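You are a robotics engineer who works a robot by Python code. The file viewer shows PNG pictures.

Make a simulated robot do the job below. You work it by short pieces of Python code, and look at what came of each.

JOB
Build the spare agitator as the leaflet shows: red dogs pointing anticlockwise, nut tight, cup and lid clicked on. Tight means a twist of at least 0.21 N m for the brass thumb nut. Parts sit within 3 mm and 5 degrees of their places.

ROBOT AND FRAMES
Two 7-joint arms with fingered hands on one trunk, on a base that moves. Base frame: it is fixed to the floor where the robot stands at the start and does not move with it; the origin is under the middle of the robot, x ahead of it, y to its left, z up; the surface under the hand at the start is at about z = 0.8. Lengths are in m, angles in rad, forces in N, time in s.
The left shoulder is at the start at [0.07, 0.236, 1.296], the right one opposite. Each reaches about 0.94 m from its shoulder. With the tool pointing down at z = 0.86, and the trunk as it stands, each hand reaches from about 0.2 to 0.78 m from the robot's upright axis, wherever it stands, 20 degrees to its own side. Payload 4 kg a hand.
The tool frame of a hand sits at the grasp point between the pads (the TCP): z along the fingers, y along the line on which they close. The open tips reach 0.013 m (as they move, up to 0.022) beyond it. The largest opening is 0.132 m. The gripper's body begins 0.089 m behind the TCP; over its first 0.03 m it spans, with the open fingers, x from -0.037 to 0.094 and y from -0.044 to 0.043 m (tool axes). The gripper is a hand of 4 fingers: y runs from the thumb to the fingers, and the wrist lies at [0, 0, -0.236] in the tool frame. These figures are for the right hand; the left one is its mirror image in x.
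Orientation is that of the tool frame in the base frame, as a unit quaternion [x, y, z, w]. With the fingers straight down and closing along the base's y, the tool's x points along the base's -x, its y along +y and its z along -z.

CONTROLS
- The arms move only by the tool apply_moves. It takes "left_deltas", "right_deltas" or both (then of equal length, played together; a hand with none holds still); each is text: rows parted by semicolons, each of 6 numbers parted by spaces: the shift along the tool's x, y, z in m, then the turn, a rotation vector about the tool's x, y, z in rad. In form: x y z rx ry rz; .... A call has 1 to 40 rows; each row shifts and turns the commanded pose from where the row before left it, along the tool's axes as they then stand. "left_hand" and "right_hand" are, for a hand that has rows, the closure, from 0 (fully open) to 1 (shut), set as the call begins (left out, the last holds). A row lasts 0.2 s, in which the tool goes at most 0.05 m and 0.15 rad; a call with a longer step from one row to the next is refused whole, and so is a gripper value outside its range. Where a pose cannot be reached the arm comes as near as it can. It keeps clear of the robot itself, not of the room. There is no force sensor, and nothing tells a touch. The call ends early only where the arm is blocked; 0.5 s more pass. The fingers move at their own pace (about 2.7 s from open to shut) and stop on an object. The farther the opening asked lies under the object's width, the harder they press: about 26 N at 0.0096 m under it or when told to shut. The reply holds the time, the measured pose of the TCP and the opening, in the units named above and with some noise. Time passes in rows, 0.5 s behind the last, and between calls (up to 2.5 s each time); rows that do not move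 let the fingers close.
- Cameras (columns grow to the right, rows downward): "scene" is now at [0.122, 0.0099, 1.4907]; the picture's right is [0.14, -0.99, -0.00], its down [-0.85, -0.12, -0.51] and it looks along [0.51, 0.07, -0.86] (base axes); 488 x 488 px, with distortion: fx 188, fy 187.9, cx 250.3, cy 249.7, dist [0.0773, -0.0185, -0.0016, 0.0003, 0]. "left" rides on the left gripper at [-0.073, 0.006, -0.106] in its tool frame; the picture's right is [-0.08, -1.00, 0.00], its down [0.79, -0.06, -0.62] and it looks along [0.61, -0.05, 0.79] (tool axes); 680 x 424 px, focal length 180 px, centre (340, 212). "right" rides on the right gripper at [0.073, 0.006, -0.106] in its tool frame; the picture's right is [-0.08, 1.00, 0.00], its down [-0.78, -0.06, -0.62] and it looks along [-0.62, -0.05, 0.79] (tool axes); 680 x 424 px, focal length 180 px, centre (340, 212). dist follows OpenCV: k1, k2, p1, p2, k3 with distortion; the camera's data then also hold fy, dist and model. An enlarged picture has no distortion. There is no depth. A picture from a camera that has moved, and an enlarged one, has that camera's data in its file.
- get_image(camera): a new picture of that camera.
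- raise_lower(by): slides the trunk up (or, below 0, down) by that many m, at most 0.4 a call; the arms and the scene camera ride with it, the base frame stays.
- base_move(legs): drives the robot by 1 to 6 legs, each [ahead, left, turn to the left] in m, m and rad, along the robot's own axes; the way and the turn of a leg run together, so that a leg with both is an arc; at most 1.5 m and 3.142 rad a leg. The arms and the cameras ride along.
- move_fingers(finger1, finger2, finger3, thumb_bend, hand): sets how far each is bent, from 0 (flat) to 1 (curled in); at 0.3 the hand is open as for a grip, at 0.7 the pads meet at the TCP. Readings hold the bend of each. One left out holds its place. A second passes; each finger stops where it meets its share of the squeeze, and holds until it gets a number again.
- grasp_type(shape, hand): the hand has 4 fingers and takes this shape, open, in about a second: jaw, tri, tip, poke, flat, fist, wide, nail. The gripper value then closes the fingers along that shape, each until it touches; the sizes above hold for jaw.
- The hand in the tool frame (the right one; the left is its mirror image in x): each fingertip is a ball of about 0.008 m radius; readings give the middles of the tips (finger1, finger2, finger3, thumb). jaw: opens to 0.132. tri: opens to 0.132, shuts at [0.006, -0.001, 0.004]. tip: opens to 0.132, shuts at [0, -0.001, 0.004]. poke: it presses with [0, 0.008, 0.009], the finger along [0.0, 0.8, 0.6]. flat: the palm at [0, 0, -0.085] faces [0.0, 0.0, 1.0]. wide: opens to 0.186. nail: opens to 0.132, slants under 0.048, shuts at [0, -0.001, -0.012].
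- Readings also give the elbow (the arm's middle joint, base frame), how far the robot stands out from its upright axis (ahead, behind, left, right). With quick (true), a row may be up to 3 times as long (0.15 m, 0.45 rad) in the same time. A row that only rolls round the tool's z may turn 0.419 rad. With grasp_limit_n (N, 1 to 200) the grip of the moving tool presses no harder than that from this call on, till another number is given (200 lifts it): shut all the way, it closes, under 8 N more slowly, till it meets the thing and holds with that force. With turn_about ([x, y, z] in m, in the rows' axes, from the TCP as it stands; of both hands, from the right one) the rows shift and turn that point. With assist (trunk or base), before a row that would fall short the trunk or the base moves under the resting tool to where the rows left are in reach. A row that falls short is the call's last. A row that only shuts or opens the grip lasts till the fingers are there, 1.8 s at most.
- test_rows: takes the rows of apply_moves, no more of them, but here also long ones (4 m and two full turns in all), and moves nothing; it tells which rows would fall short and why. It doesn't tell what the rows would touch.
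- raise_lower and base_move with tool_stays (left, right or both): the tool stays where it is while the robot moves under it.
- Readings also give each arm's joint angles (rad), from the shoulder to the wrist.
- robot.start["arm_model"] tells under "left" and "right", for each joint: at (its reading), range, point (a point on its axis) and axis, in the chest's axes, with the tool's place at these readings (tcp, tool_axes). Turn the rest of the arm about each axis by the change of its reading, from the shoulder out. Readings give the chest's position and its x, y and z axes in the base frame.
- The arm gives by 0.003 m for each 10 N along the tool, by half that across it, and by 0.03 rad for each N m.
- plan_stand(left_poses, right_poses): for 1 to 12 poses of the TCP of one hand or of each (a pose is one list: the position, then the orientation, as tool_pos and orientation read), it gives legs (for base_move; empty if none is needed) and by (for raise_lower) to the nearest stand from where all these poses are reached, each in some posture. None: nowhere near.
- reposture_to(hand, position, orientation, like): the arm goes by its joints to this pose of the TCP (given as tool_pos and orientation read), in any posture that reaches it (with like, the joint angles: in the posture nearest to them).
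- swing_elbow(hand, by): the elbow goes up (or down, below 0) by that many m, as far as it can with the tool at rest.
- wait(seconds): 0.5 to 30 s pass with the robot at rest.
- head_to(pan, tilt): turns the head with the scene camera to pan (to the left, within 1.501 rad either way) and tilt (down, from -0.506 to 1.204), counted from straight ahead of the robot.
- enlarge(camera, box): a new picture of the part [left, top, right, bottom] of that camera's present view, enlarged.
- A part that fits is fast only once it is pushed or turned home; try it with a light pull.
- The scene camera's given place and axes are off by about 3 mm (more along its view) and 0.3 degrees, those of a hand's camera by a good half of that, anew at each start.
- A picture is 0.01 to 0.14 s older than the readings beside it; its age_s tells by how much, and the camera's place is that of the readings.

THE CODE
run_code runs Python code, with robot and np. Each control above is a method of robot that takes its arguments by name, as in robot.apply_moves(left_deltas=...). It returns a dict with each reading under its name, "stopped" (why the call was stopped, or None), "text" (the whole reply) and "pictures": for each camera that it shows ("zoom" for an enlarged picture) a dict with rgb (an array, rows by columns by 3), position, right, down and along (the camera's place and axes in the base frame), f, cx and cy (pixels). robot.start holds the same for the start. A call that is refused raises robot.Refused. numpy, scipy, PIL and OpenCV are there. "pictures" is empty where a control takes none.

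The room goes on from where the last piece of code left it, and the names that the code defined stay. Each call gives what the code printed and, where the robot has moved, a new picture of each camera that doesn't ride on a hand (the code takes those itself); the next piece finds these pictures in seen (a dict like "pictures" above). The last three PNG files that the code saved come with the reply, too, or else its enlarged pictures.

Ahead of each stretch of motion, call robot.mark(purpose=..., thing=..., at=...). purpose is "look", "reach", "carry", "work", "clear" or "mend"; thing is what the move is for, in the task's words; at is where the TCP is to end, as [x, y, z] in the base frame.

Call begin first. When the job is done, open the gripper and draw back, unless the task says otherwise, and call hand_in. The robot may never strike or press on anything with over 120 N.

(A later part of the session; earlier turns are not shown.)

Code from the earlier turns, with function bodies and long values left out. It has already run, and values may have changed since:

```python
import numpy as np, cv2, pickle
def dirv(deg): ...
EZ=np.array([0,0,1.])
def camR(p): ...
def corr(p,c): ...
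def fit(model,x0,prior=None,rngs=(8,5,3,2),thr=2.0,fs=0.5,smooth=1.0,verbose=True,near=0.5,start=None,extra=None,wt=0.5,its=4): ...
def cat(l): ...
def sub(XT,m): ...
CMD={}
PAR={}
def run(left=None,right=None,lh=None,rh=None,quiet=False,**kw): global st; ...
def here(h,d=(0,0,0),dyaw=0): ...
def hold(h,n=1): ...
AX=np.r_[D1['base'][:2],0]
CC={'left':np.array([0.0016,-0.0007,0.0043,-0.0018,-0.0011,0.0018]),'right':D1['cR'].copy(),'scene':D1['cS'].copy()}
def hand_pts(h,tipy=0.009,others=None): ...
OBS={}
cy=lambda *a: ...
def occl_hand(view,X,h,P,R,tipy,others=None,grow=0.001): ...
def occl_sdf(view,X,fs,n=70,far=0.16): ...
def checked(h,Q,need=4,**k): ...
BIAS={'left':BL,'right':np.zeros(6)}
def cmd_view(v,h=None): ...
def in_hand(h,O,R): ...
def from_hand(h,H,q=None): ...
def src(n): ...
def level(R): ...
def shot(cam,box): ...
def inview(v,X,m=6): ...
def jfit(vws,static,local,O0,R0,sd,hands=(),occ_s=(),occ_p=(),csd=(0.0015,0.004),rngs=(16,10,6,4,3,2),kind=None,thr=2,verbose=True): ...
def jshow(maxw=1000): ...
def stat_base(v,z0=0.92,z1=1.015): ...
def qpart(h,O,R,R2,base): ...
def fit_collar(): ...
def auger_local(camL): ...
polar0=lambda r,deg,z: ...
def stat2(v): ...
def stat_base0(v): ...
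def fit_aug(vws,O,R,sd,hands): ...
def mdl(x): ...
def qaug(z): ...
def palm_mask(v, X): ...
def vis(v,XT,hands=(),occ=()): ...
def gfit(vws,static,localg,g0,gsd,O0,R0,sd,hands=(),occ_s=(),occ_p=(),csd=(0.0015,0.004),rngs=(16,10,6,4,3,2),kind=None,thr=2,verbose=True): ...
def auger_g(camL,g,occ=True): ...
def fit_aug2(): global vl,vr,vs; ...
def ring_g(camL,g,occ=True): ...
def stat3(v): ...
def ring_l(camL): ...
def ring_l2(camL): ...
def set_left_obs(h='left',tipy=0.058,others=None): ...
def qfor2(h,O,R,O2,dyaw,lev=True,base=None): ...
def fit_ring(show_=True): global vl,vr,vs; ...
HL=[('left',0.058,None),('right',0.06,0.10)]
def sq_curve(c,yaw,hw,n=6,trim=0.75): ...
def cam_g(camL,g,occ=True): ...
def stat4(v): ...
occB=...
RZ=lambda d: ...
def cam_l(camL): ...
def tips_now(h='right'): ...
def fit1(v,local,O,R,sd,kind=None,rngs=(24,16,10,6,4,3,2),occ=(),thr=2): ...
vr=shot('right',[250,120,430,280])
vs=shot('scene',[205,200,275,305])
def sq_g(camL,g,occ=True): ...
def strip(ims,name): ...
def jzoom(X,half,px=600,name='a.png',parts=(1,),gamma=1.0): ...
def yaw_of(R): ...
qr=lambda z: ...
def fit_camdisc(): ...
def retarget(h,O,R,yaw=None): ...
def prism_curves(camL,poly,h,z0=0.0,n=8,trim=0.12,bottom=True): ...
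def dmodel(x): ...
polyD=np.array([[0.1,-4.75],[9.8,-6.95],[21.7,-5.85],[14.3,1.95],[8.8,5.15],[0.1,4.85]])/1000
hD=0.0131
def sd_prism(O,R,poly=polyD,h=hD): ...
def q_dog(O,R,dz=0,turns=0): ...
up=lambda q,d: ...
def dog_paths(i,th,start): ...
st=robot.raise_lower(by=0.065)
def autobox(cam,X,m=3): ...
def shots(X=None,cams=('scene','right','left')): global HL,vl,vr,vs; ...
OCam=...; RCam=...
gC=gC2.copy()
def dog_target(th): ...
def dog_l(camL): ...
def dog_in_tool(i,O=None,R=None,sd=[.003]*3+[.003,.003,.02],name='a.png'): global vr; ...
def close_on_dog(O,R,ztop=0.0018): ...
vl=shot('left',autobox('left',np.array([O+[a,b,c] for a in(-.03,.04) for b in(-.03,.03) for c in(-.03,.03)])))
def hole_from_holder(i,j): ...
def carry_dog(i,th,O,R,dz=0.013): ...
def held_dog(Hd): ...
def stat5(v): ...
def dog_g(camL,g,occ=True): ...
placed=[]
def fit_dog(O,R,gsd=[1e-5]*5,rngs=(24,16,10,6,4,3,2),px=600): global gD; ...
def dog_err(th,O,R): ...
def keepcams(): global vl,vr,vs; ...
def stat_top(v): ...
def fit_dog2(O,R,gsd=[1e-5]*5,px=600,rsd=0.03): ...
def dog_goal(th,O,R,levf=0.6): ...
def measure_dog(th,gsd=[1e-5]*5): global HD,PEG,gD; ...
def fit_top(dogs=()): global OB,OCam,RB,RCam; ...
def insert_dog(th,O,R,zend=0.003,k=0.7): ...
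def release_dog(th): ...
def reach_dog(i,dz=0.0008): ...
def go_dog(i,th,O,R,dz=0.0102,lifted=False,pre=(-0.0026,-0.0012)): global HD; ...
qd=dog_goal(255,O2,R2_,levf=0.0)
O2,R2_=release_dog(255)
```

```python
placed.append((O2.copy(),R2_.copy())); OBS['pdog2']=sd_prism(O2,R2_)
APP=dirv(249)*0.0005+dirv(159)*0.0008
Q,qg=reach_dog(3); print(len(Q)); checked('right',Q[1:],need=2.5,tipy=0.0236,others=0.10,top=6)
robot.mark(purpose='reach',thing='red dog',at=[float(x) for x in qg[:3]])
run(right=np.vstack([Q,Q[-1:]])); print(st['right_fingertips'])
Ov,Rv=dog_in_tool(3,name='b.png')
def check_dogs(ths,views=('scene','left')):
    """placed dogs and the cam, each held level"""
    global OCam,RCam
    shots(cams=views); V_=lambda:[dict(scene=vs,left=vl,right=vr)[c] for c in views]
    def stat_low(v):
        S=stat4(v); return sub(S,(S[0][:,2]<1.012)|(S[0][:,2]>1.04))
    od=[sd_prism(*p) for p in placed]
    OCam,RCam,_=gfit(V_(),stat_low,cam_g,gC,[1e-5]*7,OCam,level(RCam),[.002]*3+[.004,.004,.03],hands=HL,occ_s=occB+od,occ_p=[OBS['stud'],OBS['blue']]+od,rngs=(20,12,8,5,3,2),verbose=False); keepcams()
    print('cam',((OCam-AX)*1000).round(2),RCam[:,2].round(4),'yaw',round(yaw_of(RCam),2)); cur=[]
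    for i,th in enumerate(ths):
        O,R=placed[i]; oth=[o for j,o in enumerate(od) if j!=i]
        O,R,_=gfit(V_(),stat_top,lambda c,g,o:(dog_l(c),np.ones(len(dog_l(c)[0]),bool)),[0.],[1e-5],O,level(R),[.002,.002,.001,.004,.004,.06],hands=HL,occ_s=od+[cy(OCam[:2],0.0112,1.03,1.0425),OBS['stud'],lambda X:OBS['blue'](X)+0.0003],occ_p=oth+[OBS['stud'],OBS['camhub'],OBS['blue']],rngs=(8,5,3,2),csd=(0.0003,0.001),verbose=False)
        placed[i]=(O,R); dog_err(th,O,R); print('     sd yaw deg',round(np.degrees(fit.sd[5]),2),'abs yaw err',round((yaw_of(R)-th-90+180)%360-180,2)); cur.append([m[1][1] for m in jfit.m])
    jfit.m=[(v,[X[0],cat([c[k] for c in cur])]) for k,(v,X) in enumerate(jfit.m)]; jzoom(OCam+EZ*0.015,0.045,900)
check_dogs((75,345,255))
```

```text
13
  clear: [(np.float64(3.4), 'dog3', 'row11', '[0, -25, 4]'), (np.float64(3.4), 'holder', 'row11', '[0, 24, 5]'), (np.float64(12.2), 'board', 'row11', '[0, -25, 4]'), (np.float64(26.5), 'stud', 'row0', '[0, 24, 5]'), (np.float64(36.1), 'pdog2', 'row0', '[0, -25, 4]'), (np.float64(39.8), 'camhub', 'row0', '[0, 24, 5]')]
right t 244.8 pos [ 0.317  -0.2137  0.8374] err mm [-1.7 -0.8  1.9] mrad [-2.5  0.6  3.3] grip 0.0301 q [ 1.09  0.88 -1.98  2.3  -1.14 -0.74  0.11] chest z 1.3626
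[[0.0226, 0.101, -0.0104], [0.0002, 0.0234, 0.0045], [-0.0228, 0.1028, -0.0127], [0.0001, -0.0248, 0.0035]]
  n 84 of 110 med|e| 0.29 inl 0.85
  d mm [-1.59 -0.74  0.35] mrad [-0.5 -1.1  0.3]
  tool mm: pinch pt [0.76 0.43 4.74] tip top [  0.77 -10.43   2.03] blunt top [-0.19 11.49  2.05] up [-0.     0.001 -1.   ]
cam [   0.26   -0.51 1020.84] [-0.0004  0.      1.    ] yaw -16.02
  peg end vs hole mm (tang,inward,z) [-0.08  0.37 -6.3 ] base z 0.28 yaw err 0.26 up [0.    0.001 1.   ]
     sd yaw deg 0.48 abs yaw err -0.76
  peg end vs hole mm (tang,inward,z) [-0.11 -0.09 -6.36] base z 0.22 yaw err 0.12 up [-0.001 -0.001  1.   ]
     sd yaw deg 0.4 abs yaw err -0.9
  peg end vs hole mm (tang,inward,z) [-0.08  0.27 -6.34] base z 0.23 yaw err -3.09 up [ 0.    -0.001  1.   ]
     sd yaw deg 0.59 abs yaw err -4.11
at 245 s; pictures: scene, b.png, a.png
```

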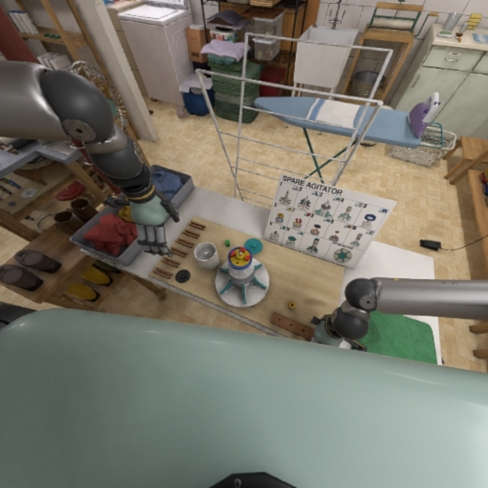

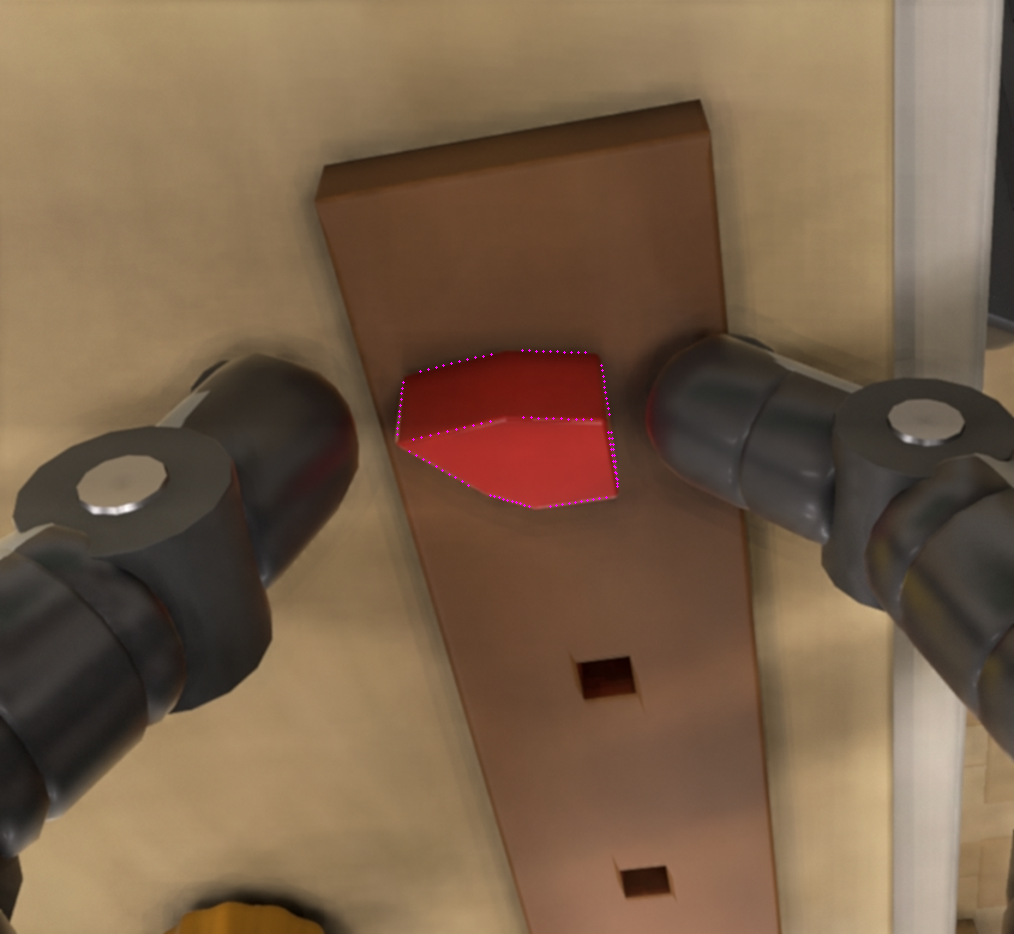

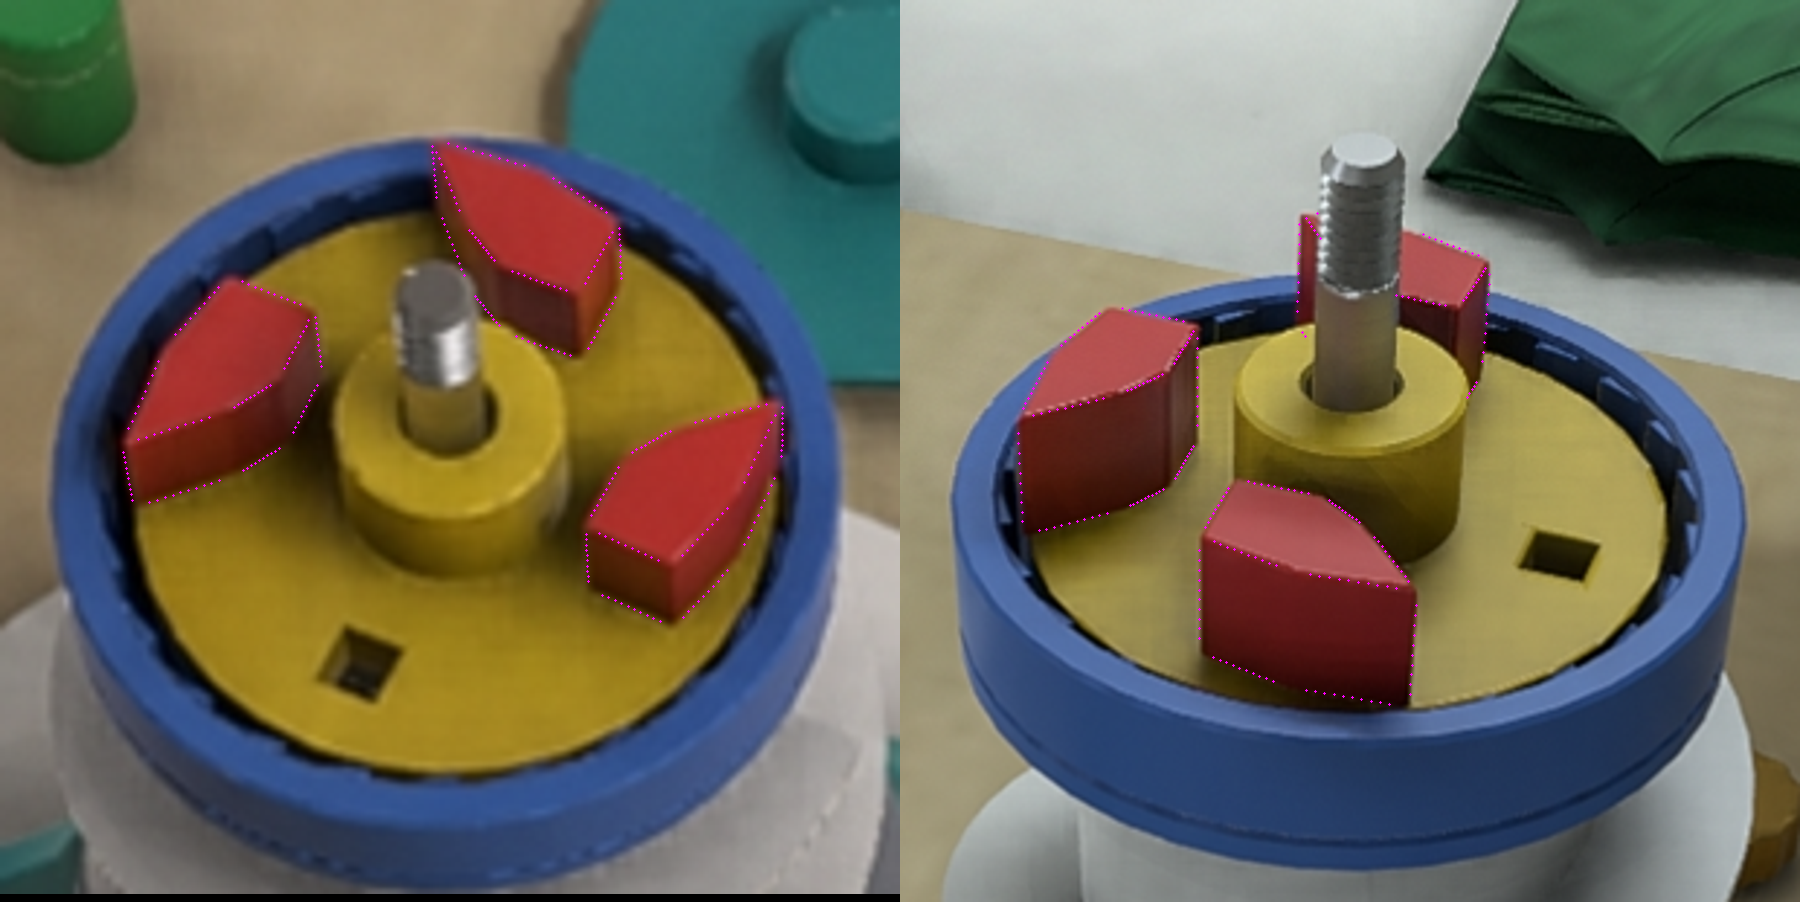

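```python
q=here('right',CMD['right'][1]@np.array([0.0009,0.0008,-0.0001]))
run(right=np.array([q,q])); Ov,Rv=dog_in_tool(3,name='b.png')
run(right=hold('right',1),rh=1.0,grasp_limit_n=6); print(st['right_fingertips'])
Ov2,Rv2=dog_in_tool(3,Ov,Rv,sd=[.002]*3+[.02,.02,.05])
```

```text
right t 245.4 pos [ 0.3165 -0.214   0.8388] err mm [-1.2 -0.5  3.2] mrad [-2.5  0.6  4.9] grip 0.0301 q [ 1.09  0.89 -1.98  2.31 -1.14 -0.74  0.11] chest z 1.3626
  n 84 of 110 med|e| 0.33 inl 0.79
  d mm [-1.5  -1.37 -0.06] mrad [-0.5 -0.7 -0.3]
  tool mm: pinch pt [ 0.42 -0.69  5.25] tip top [  0.44 -11.55   2.54] blunt top [-0.53 10.37  2.56] up [-0.     0.001 -1.   ]
right t 246.7 pos [ 0.3168 -0.2142  0.8387] err mm [-0.9 -0.7  3.1] mrad [-2.5  0.6  3.3] grip 0.0173 q [ 1.09  0.89 -1.98  2.3  -1.14 -0.74  0.11] chest z 1.3626
[[0.023, 0.0936, -0.0038], [-0.0002, 0.0161, 0.005], [-0.0236, 0.0951, -0.006], [-0.0001, -0.0186, 0.0041]]
  n 52 of 70 med|e| 0.17 inl 0.98
  d mm [-0.6   1.04  0.03] mrad [-13.2   2.8 -16.6]
  tool mm: pinch pt [-0.29  0.33  5.15] tip top [ -0.13 -10.52   2.41] blunt top [-1.46 11.38  2.49] up [-0.014  0.003 -1.   ]
at 247 s; pictures: scene, b.png, a.png
```

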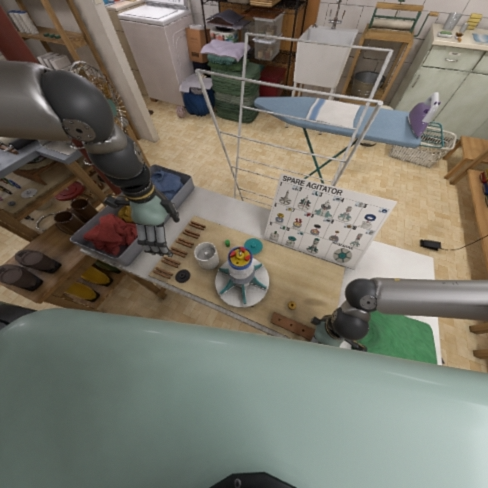

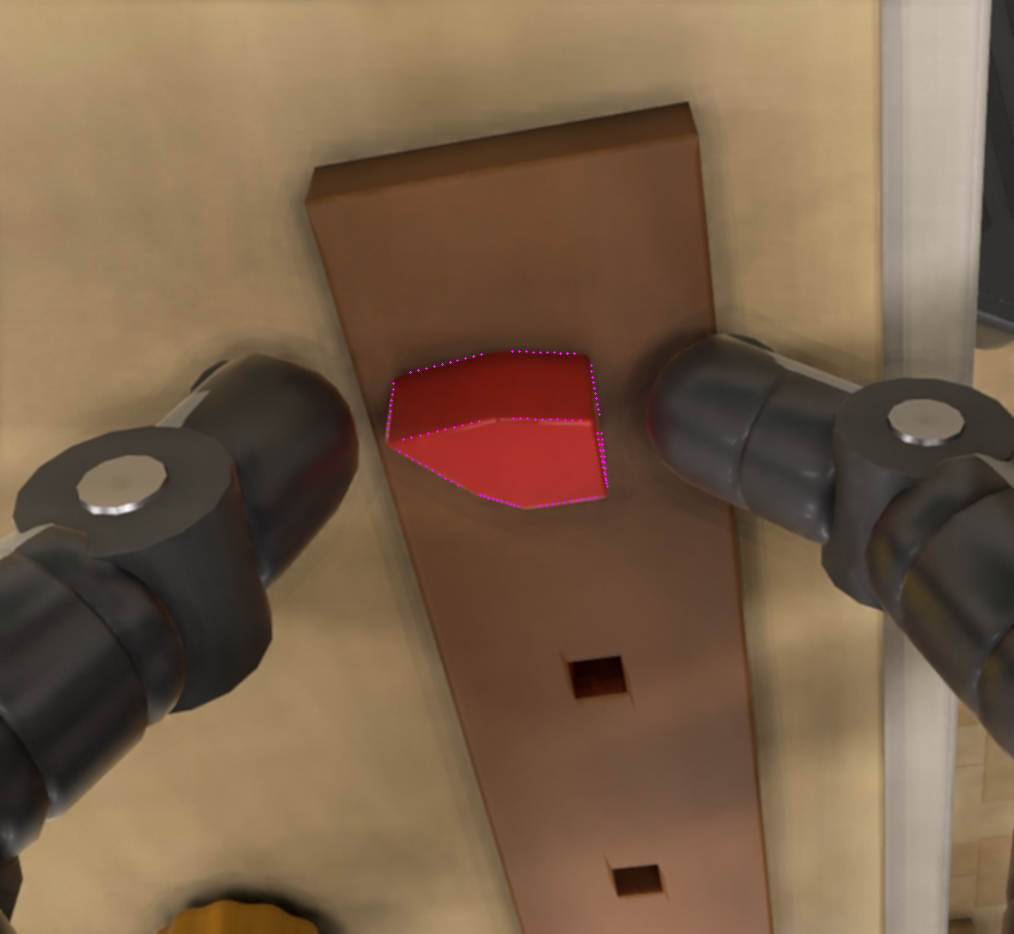

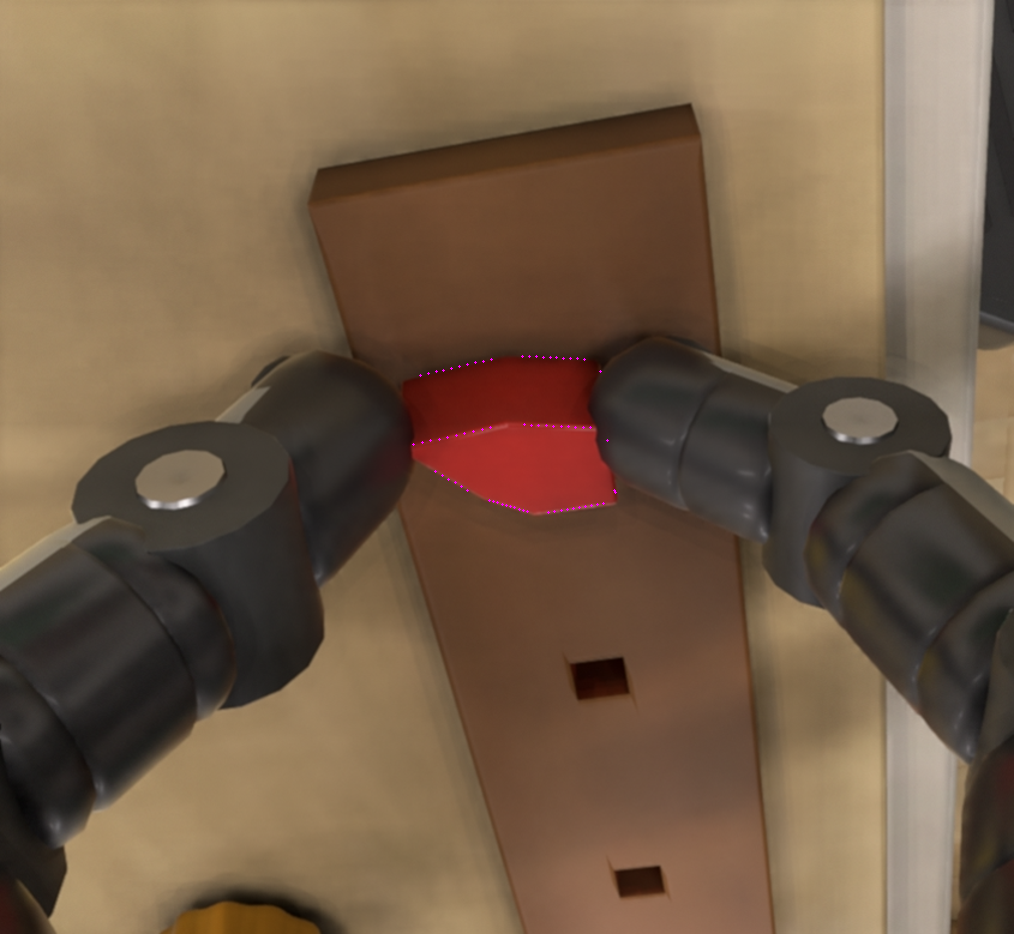

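```python
for i,p in enumerate(placed): OBS['pdog%d'%i]=sd_prism(*p)
go_dog(3,165,Ov2,Rv2,pre=(0,0))
O2,R2_=measure_dog(165)
```

```text
15
  clear: [(np.float64(3.4), 'cam', 'row12', 'held'), (np.float64(6.7), 'camhub', 'row12', 'held'), (np.float64(7.8), 'blue', 'row12', 'held'), (np.float64(11.3), 'shaft', 'row12', 'held'), (np.float64(12.0), 'pdog0', 'row12', '[0, 23, 0]'), (np.float64(13.5), 'square', 'row12', 'held')]
right t 251.0 pos [0.4509 0.0824 1.0533] err mm [-1.3 -1.1  1.3] mrad [-1.   1.8  2.4] grip 0.0165 q [ 1.88 -0.06 -1.84  1.89 -1.21  0.2   2.31] chest z 1.3627
[[0.0231, 0.0807, 0.0036], [-0.0002, 0.0161, 0.005], [-0.0233, 0.0869, 0.001], [-0.0001, -0.0186, 0.0041]]
  n 855 of 1648 med|e| 0.18 inl 0.97
  part d mm [ 0.43 -0.27  0.45] mrad [-15.9  24.3   5.1] sd [ 0.25  0.28  0.4  26.4   7.2  15.55]
  cam scene [ 0.7 -0.  -0.2 -0.1 -0.6  0.1]
  cam right [-0.3  0.6  1.   1.  -0.4  0.2]
  cam left [ 1.   0.9 -0.3  4.5 -1.7  0.7]
  g mm [ 5.8   0.4   2.78  6.58 12.93] sd [0.01 0.01 0.01 0.01 0.01]
  n 263 of 485 med|e| 0.18 inl 0.97
  part d mm [ 0.39 -0.28 -0.54] mrad [ 2.5  2.4 -8.4] sd [ 0.24  0.27  0.4  20.05  7.23 13.67]
  cam scene [-0.  -0.  -0.1  0.  -0.   0.3]
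  cam right [ 0.  -0.1 -0.2 -0.8 -0.   0.6]
  cam left [-0.   0.2  0.3  0.3 -0.1 -0.1]
  g mm [ 5.8   0.4   2.78  6.58 12.93] sd [0.01 0.01 0.01 0.01 0.01]
  peg end vs hole mm (tang,inward,z) [1.83 0.57 3.62] base z 10.19 yaw err -0.19 up [-0.023  0.025  0.999]
at 251 s; pictures: scene, a.png
```

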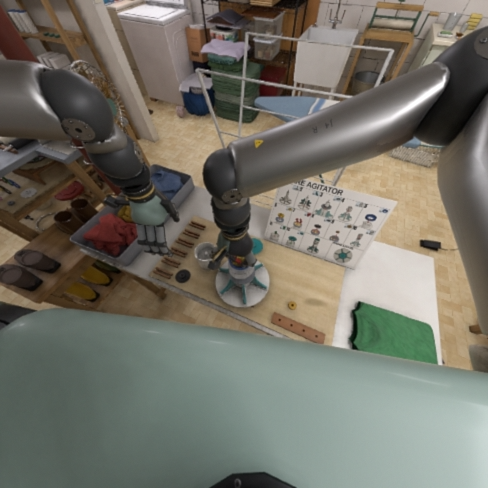

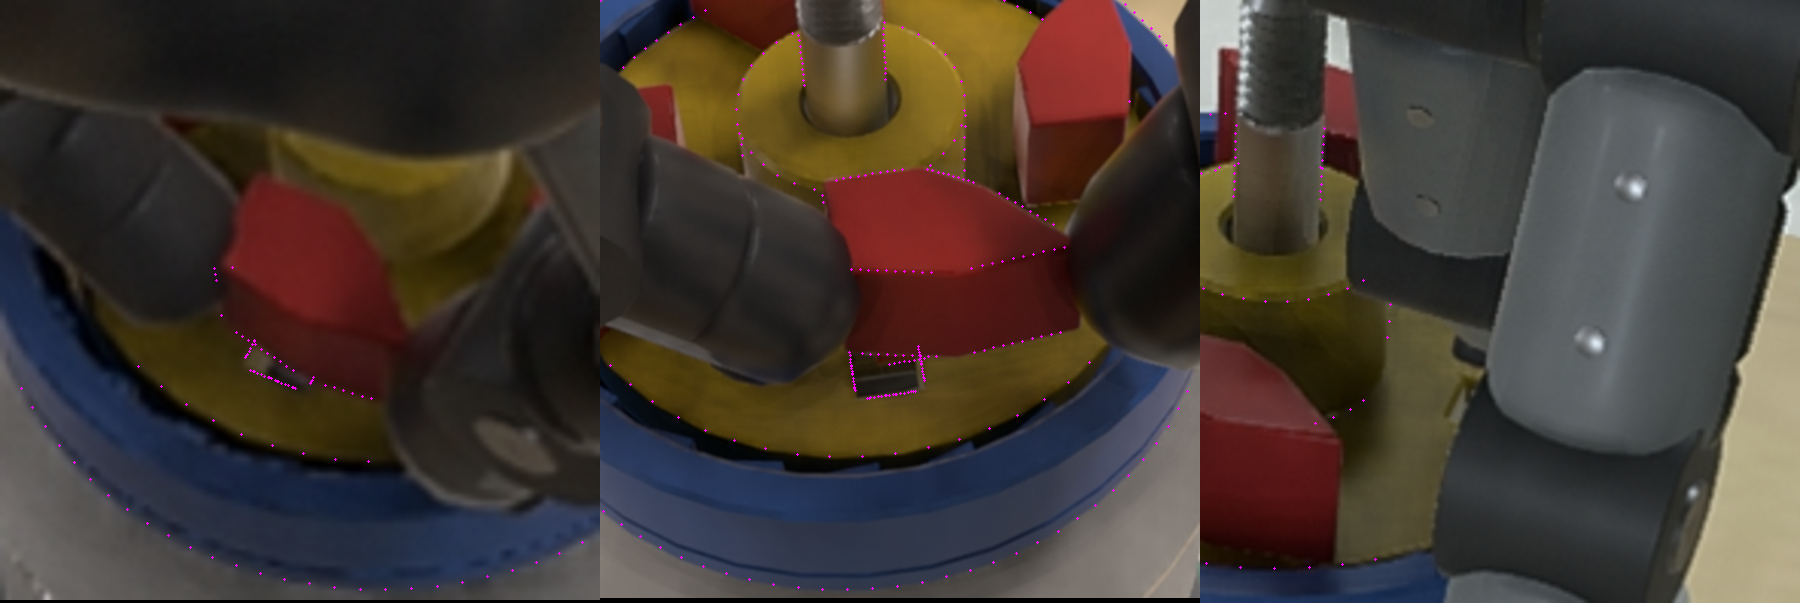

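```python
NOPALM=set()
def vis(v,XT,hands=(),occ=()):
    X=XT[0]; m=inview(v,X)
    for h_,ty,ot in hands:
        if h_==v['cam'] or (v['cam'] in NOPALM):
            C,Rr=hand_pts(h_,ty,ot); k=C[:,2]>-0.085; P,Rt=CMD[h_]; C=P+BIAS[h_][:3]+C[k]@Rt.T; Rr=Rr[k]+0.001
            o=v['position']; d=X-o; L=np.linalg.norm(d,axis=1); d=d/L[:,None]; t=(C-o)@d.T; d2=((C-o)**2).sum(1)[:,None]-t**2
            mm=((d2<Rr[:,None]**2)&(t<L[None]+0.002)&(t>0)).any(0)
            if h_==v['cam']: mm|=palm_mask(v,X)
            else: mm|=occl_hand(v,X,h_,CMD[h_][0]+BIAS[h_][:3]+NOPALM_SHIFT,CMD[h_][1],ty,ot)&(np.linalg.norm(X-NOPALM_AT,axis=1)>0.017)
            m&=~mm
        else: m&=~occl_hand(v,X,h_,CMD[h_][0]+BIAS[h_][:3],CMD[h_][1],ty,ot)
    if occ: m&=~occl_sdf(v,X,occ,n=150,far=0.32)
    return m
NOPALM={'scene'}; NOPALM_SHIFT=np.zeros(3); NOPALM_AT=O2+R2_@np.array([0.01,0,0.006])
O2,R2_,_=fit_dog2(O2,level(R2_),rsd=0.012); dog_err(165,O2,R2_); HD=in_hand('right',O2,R2_)
```

```text
n 302 of 546 med|e| 0.19 inl 0.97
  part d mm [-0.1   0.07  0.53] mrad [-6.4 -3.3  3.8] sd [0.2  0.16 0.35 9.74 7.   7.17]
  cam scene [ 0.1 -0.  -0.2 -0.1  0.2  0.2]
  cam right [ 0.  -0.1  0.1 -0.7 -0.3  0.8]
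  cam left [-0.   0.1  0.2  0.3 -0.   0. ]
  g mm [ 5.8   0.4   2.78  6.58 12.93] sd [0.01 0.01 0.01 0.01 0.01]
  peg end vs hole mm (tang,inward,z) [1.68 0.67 4.06] base z 10.63 yaw err 0.03 up [-0.005 -0.005  1.   ]
at 251 s; pictures: a.png
```

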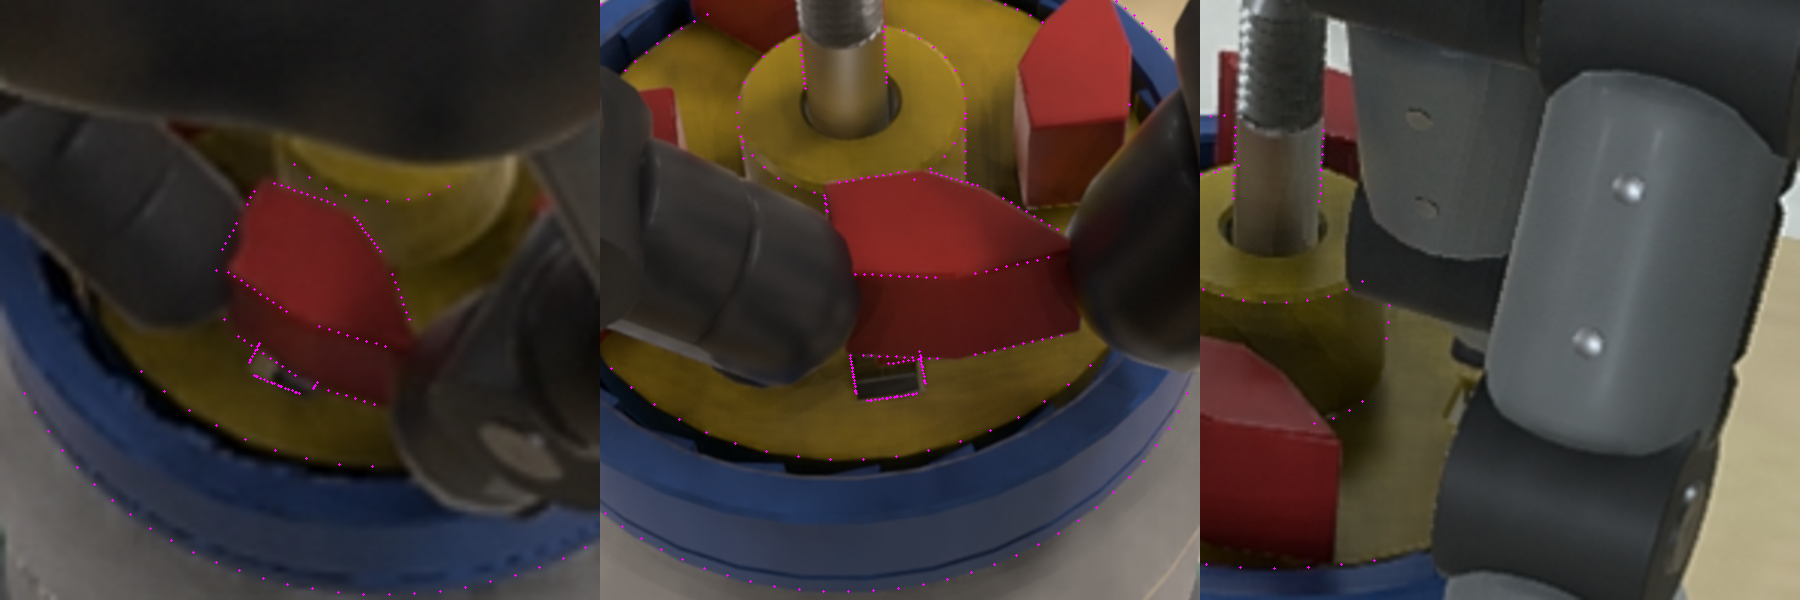

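```python
qd=dog_goal(165,O2,RZ(-0.8)@R2_,levf=0.0)
run(right=np.array([qd(z) for z in(0.0088,0.008,0.008)]))
def measure_dog2(th):
    global HD,NOPALM_AT
    shots(); O,R=from_hand('right',HD); NOPALM_AT=O+R@np.array([0.01,0,0.006])
    O2,R2,_=fit_dog(O,R); keepcams(); O2,R2,_=fit_dog2(O2,level(R2),rsd=0.012); dog_err(th,O2,R2); HD=in_hand('right',O2,R2); return O2,R2
O2,R2_=measure_dog2(165)
```

```text
right t 251.7 pos [0.4507 0.084  1.051 ] err mm [-1.5 -1.2  1.7] mrad [-2.7  4.2 -2.9] grip 0.0162 q [ 1.88 -0.06 -1.85  1.88 -1.21  0.2   2.3 ] chest z 1.3627
  n 889 of 1654 med|e| 0.17 inl 0.97
  part d mm [-0.92 -0.21  0.39] mrad [-16.2  18.9   0.6] sd [ 0.19  0.3   0.35 23.98  9.69 15.34]
  cam scene [ 0.7 -0.2 -0.4 -0.2 -0.6  0.1]
  cam right [-1.   0.5  0.6  1.5 -3.2  1.4]
  cam left [ 1.1  0.7 -0.4  4.5 -2.1  0.6]
  g mm [ 5.8   0.4   2.78  6.58 12.93] sd [0.01 0.01 0.01 0.01 0.01]
  n 300 of 495 med|e| 0.14 inl 0.98
  part d mm [ 0.22 -0.08 -0.05] mrad [-0.7 -2.3  0. ] sd [0.2  0.14 0.31 9.5  6.59 7.42]
  cam scene [ 0.1 -0.  -0.1 -0.1  0.3 -0. ]
  cam right [ 0.  -0.2 -0.1 -1.1 -0.1  0.3]
  cam left [-0.1  0.2  0.3  0.2 -0.1  0. ]
  g mm [ 5.8   0.4   2.78  6.58 12.93] sd [0.01 0.01 0.01 0.01 0.01]
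  peg end vs hole mm (tang,inward,z) [ 0.44 -0.52  1.73] base z 8.3 yaw err 0.84 up [-0.    -0.002  1.   ]
at 252 s; pictures: scene, a.png
```

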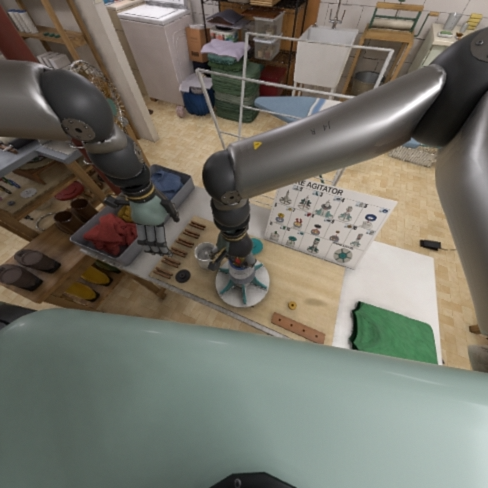

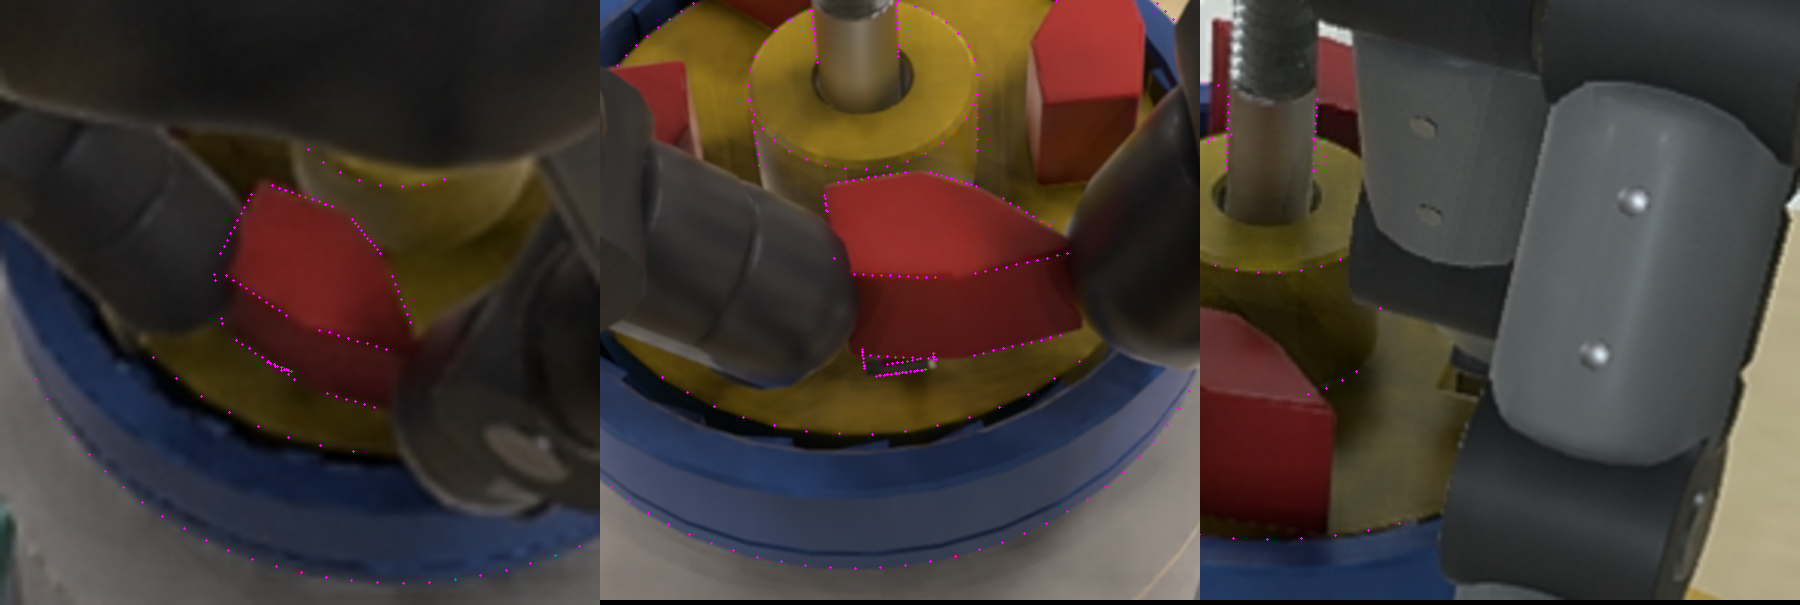

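```python
insert_dog(165,O2,R2_,k=0.9,zend=0.0028)
O2,R2_=measure_dog2(165)
```

```text
right t 253.2 pos [0.4513 0.085  1.0445] err mm [-1.4 -0.5  0.7] mrad [-2.7  4.2 -2.9] grip 0.0162 q [ 1.87 -0.07 -1.86  1.88 -1.2   0.18  2.3 ] chest z 1.3627
[[0.0231, 0.0781, 0.0029], [0.0001, 0.0168, 0.0066], [-0.0233, 0.0869, 0.001], [0.0004, -0.0177, 0.0045]]
  n 841 of 1574 med|e| 0.17 inl 0.98
  part d mm [-0.08  1.04  0.26] mrad [ -4.5 -15.7 -10.6] sd [ 0.19  0.23  0.35 19.54 12.74 12.09]
  cam scene [ 0.6 -0.2 -0.3 -0.3 -0.4  0. ]
  cam right [-0.5  0.2  0.6  2.4 -3.1  1.8]
  cam left [ 1.3  0.8 -0.4  4.5 -2.6  0.7]
  g mm [ 5.8   0.4   2.78  6.58 12.93] sd [0.01 0.01 0.01 0.01 0.01]
  n 234 of 430 med|e| 0.15 inl 0.99
  part d mm [-0.29 -0.22  0.05] mrad [-2.7 -0.1  3.7] sd [0.23 0.18 0.34 9.67 6.87 7.97]
  cam scene [ 0.1  0.  -0.  -0.2  0.4  0. ]
  cam right [ 0.1 -0.1 -0.1 -0.4 -0.6 -0.4]
  cam left [-0.1  0.1  0.2  0.1 -0.2  0.1]
  g mm [ 5.8   0.4   2.78  6.58 12.93] sd [0.01 0.01 0.01 0.01 0.01]
  peg end vs hole mm (tang,inward,z) [-0.63 -0.68 -3.46] base z 3.12 yaw err 0.44 up [-0.003 -0.001  1.   ]
at 253 s; pictures: scene, a.png
```

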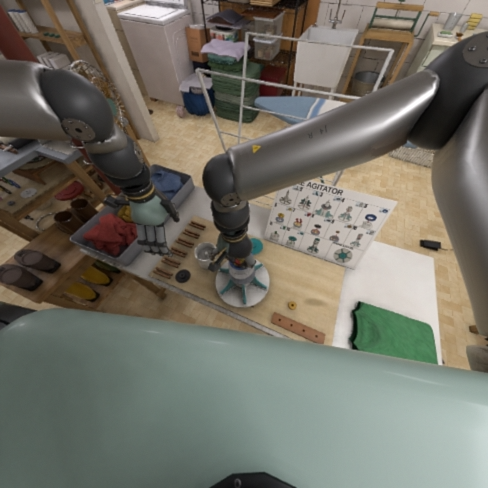

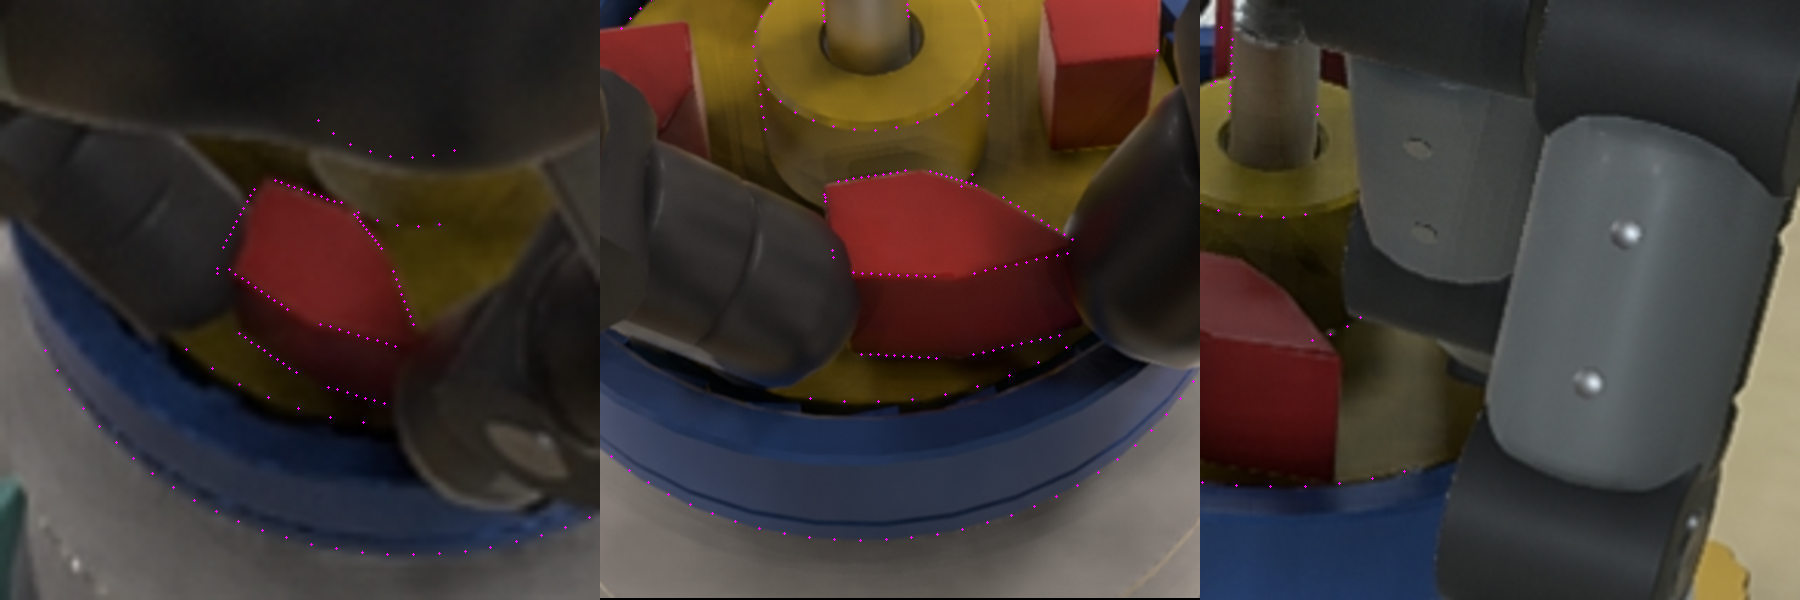

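```python
robot.mark(purpose='clear',thing='red dog',at=[float(x) for x in PAR['right'][:3]+EZ*0.03])
run(right=hold('right',1),rh=0.782); print(st['right_fingertips'])
placed.append(dog_target(165)); NOPALM_AT=placed[3][0]+placed[3][1]@np.array([0.01,0,0.006])
check_dogs((75,345,255,165),views=('scene','right','left')); jzoom(OCam+EZ*0.015,0.045,620)
```

```text
right t 254.7 pos [0.4517 0.085  1.0448] err mm [-1.  -0.5  1. ] mrad [-2.7  4.2 -2.9] grip 0.029 q [ 1.87 -0.07 -1.86  1.88 -1.2   0.18  2.3 ] chest z 1.3627
[[0.023, 0.1011, -0.0109], [0.0002, 0.0218, 0.0049], [-0.0241, 0.096, -0.0063], [-0.0003, -0.024, 0.0039]]
cam [  -0.14   -0.29 1020.85] [-0.0001  0.0003  1.    ] yaw -16.02
  peg end vs hole mm (tang,inward,z) [-0.14  0.49 -6.16] base z 0.42 yaw err -0.46 up [-0.    -0.001  1.   ]
     sd yaw deg 0.54 abs yaw err -1.48
  peg end vs hole mm (tang,inward,z) [-0.21 -0.15 -6.53] base z 0.05 yaw err 0.65 up [0. 0. 1.]
     sd yaw deg 0.58 abs yaw err -0.37
  peg end vs hole mm (tang,inward,z) [ 0.1   0.41 -6.42] base z 0.15 yaw err -3.52 up [0. 0. 1.]
     sd yaw deg 0.32 abs yaw err -4.54
  peg end vs hole mm (tang,inward,z) [-0.62  0.51 -6.56] base z 0.01 yaw err -0.4 up [-0.001  0.     1.   ]
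     sd yaw deg 0.33 abs yaw err -1.42
at 255 s; pictures: scene, a.png
```

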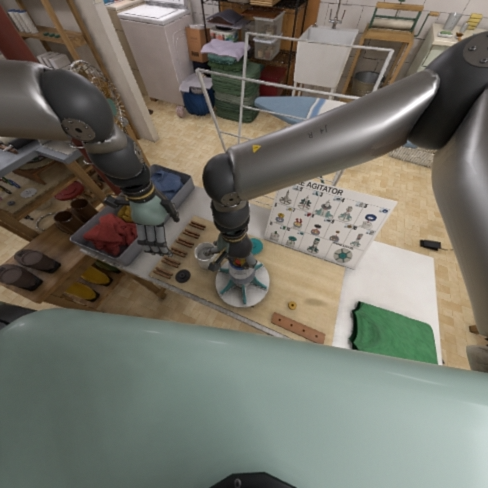

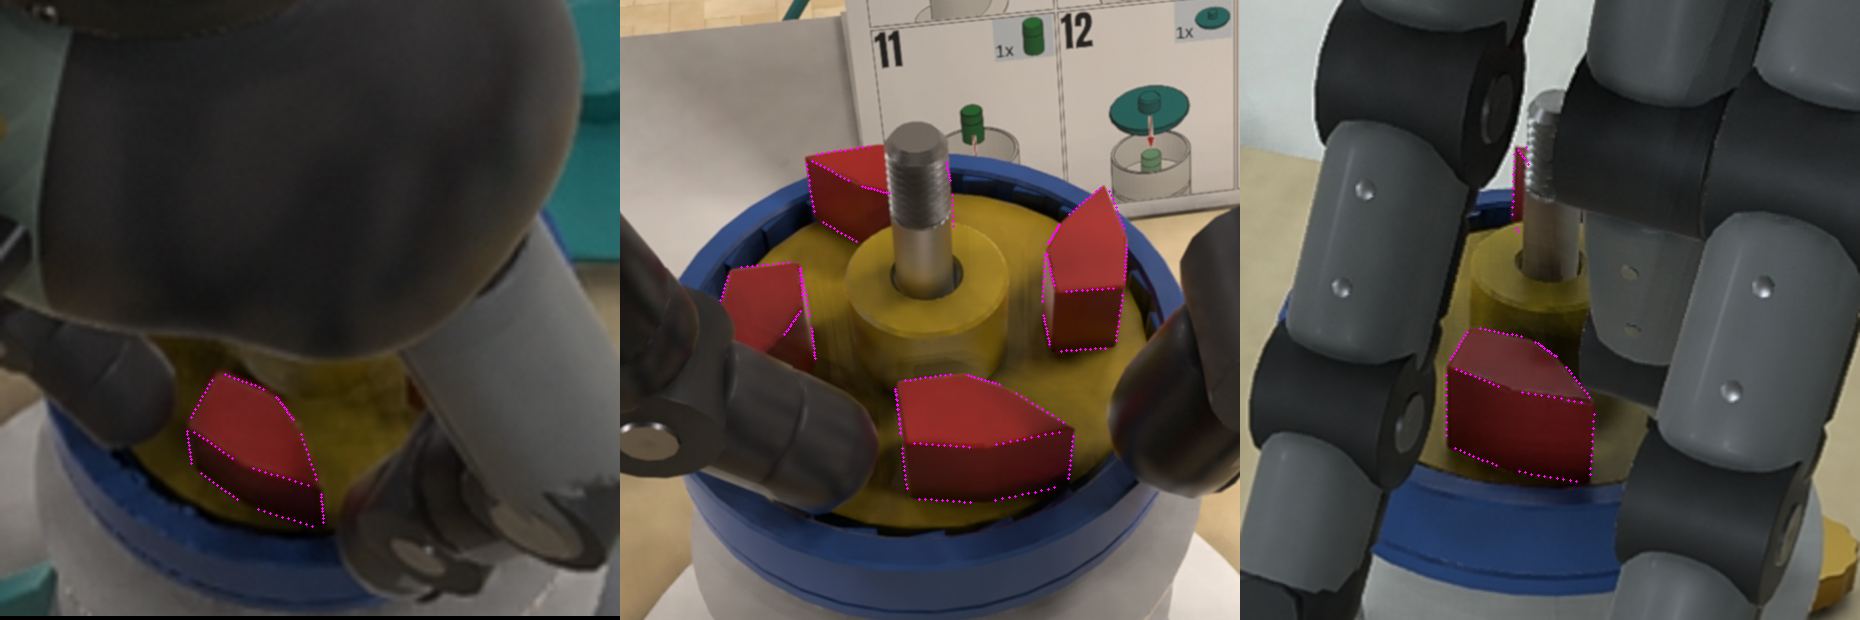

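```python
for i,p in enumerate(placed): OBS['pdog%d'%i]=sd_prism(*p)
NOPALM=set()
O,R=placed[2]; qg=q_dog(O,R,dz=0.0042); q0=PAR['right'].copy(); print(qg.round(4),q0.round(4))
def orbit(qa,qb,t,z):
    pa,pb=qa[:2]-AX[:2],qb[:2]-AX[:2]; a0,a1=np.arctan2(pa[1],pa[0]),np.arctan2(pb[1],pb[0]); a1=a0+(a1-a0)%(2*np.pi)
    q=qa+(qb-qa)*t; r=np.linalg.norm(pa)*(1-t)+np.linalg.norm(pb)*t; a=a0+(a1-a0)*t; q[:2]=AX[:2]+r*np.array([np.cos(a),np.sin(a)]); q[2]=z; return q
zt=q0[2]+0.017
Q=np.array([up(q0,0.005),orbit(q0,qg,0.015,zt-0.003)]+[orbit(q0,qg,t,zt) for t in np.linspace(0.1,0.92,10)]+[orbit(q0,qg,0.99,zt-0.004),up(qg,0.004),qg])
checked('right',Q,need=1.5,tipy=0.0232,others=0.10,top=7)
robot.mark(purpose='mend',thing='red dog',at=[float(x) for x in qg[:3]])
run(right=np.vstack([Q,Q[-1:]])); print(st['right_fingertips'])
def tool_dog(j,th):
    shots(); O,R=placed[j]; oth=[sd_prism(*p) for k,p in enumerate(placed) if k!=j]
    sv=list(placed); placed[:]=[p for k,p in enumerate(sv) if k!=j]
    try:
        O,R,_=fit_dog(O,level(R)); keepcams(); O,R,_=fit_dog2(O,level(R),rsd=0.03)
    finally: placed[:]=sv
    placed[j]=(O,R); dog_err(th,O,R)
    # the same dog in the tool frame, through the right camera's mount
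    v0=corr(cmd_view(dict(vr),'right'),CC['right']); dR=camR(v0)@camR(vr).T; Oc=v0['position']+dR@(O-vr['position']); Hd=in_hand('right',Oc,dR@R)
    T=Hd[0]+Hd[1]@np.r_[polyD[2],hD]; B=Hd[0]+Hd[1]@np.array([0,-0.0026,hD]); print('  tool mm: tip top',(T*1000).round(2),'blunt top',(B*1000).round(2)); return T,B
T,B=tool_dog(2,255)
```

```text
[  0.4779   0.0546   1.0453 244.4579   0.      -0.0008  -0.0029  -0.0051] [  0.4527   0.0855   1.0438 158.9539   0.      -0.005   -0.0129   0.0084]
  clear: [(np.float64(3.4), 'pdog3', 'row14', '[0, 27, 0]'), (np.float64(3.5), 'blue', 'row14', '[0, -24, 4]'), (np.float64(4.0), 'pdog2', 'row14', '[0, -24, 4]'), (np.float64(6.2), 'cam', 'row14', '[0, 23, 5]'), (np.float64(6.6), 'pdog0', 'row0', '[0, 27, 0]'), (np.float64(10.5), 'camhub', 'row14', '[0, 23, 5]'), (np.float64(16.0), 'shaft', 'row14', '[0, 23, 5]')]
right t 258.1 pos [0.4754 0.0548 1.0468] err mm [-2.5  0.2  1.5] mrad [-3.6  2.4  4.5] grip 0.0291 q [ 2.02 -0.02 -2.02  1.92 -1.    0.27  0.79] chest z 1.3609
[[0.0231, 0.1011, -0.0119], [0.0002, 0.0218, 0.0049], [-0.0236, 0.1015, -0.0091], [-0.0003, -0.024, 0.0039]]
  n 871 of 1784 med|e| 0.19 inl 0.96
  part d mm [-0.33  0.09  0.25] mrad [16.7  6.  26.2] sd [0.05 0.08 0.09 3.98 4.34 4.47]
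  cam scene [ 0.5 -0.5 -0.1 -0.6 -0.   0.6]
  cam right [-0.1  0.6  0.1  1.5 -2.3 -0.7]
  cam left [ 1.1  0.7 -0.1  4.1 -1.4  0.7]
  g mm [ 5.8   0.4   2.78  6.58 12.93] sd [0.01 0.01 0.01 0.01 0.01]
  n 333 of 627 med|e| 0.17 inl 0.97
  part d mm [-0.   -0.01  0.04] mrad [18.1  6.   1.5] sd [0.06 0.09 0.09 4.86 4.78 5.4 ]
  cam scene [ 0.1  0.1  0.  -0.1  0.3 -0. ]
  cam right [-0.   0.   0.   0.1  0.   0.1]
  cam left [-0.1  0.2  0.4  0.   0.5  0.6]
  g mm [ 5.8   0.4   2.78  6.58 12.93] sd [0.01 0.01 0.01 0.01 0.01]
  peg end vs hole mm (tang,inward,z) [-0.31  0.66 -6.19] base z 0.39 yaw err -1.93 up [ 0.011 -0.016  1.   ]
  tool mm: tip top [ -0.03 -10.36   6.02] blunt top [-0.36 11.57  5.68]
at 258 s; pictures: scene, a.png
```

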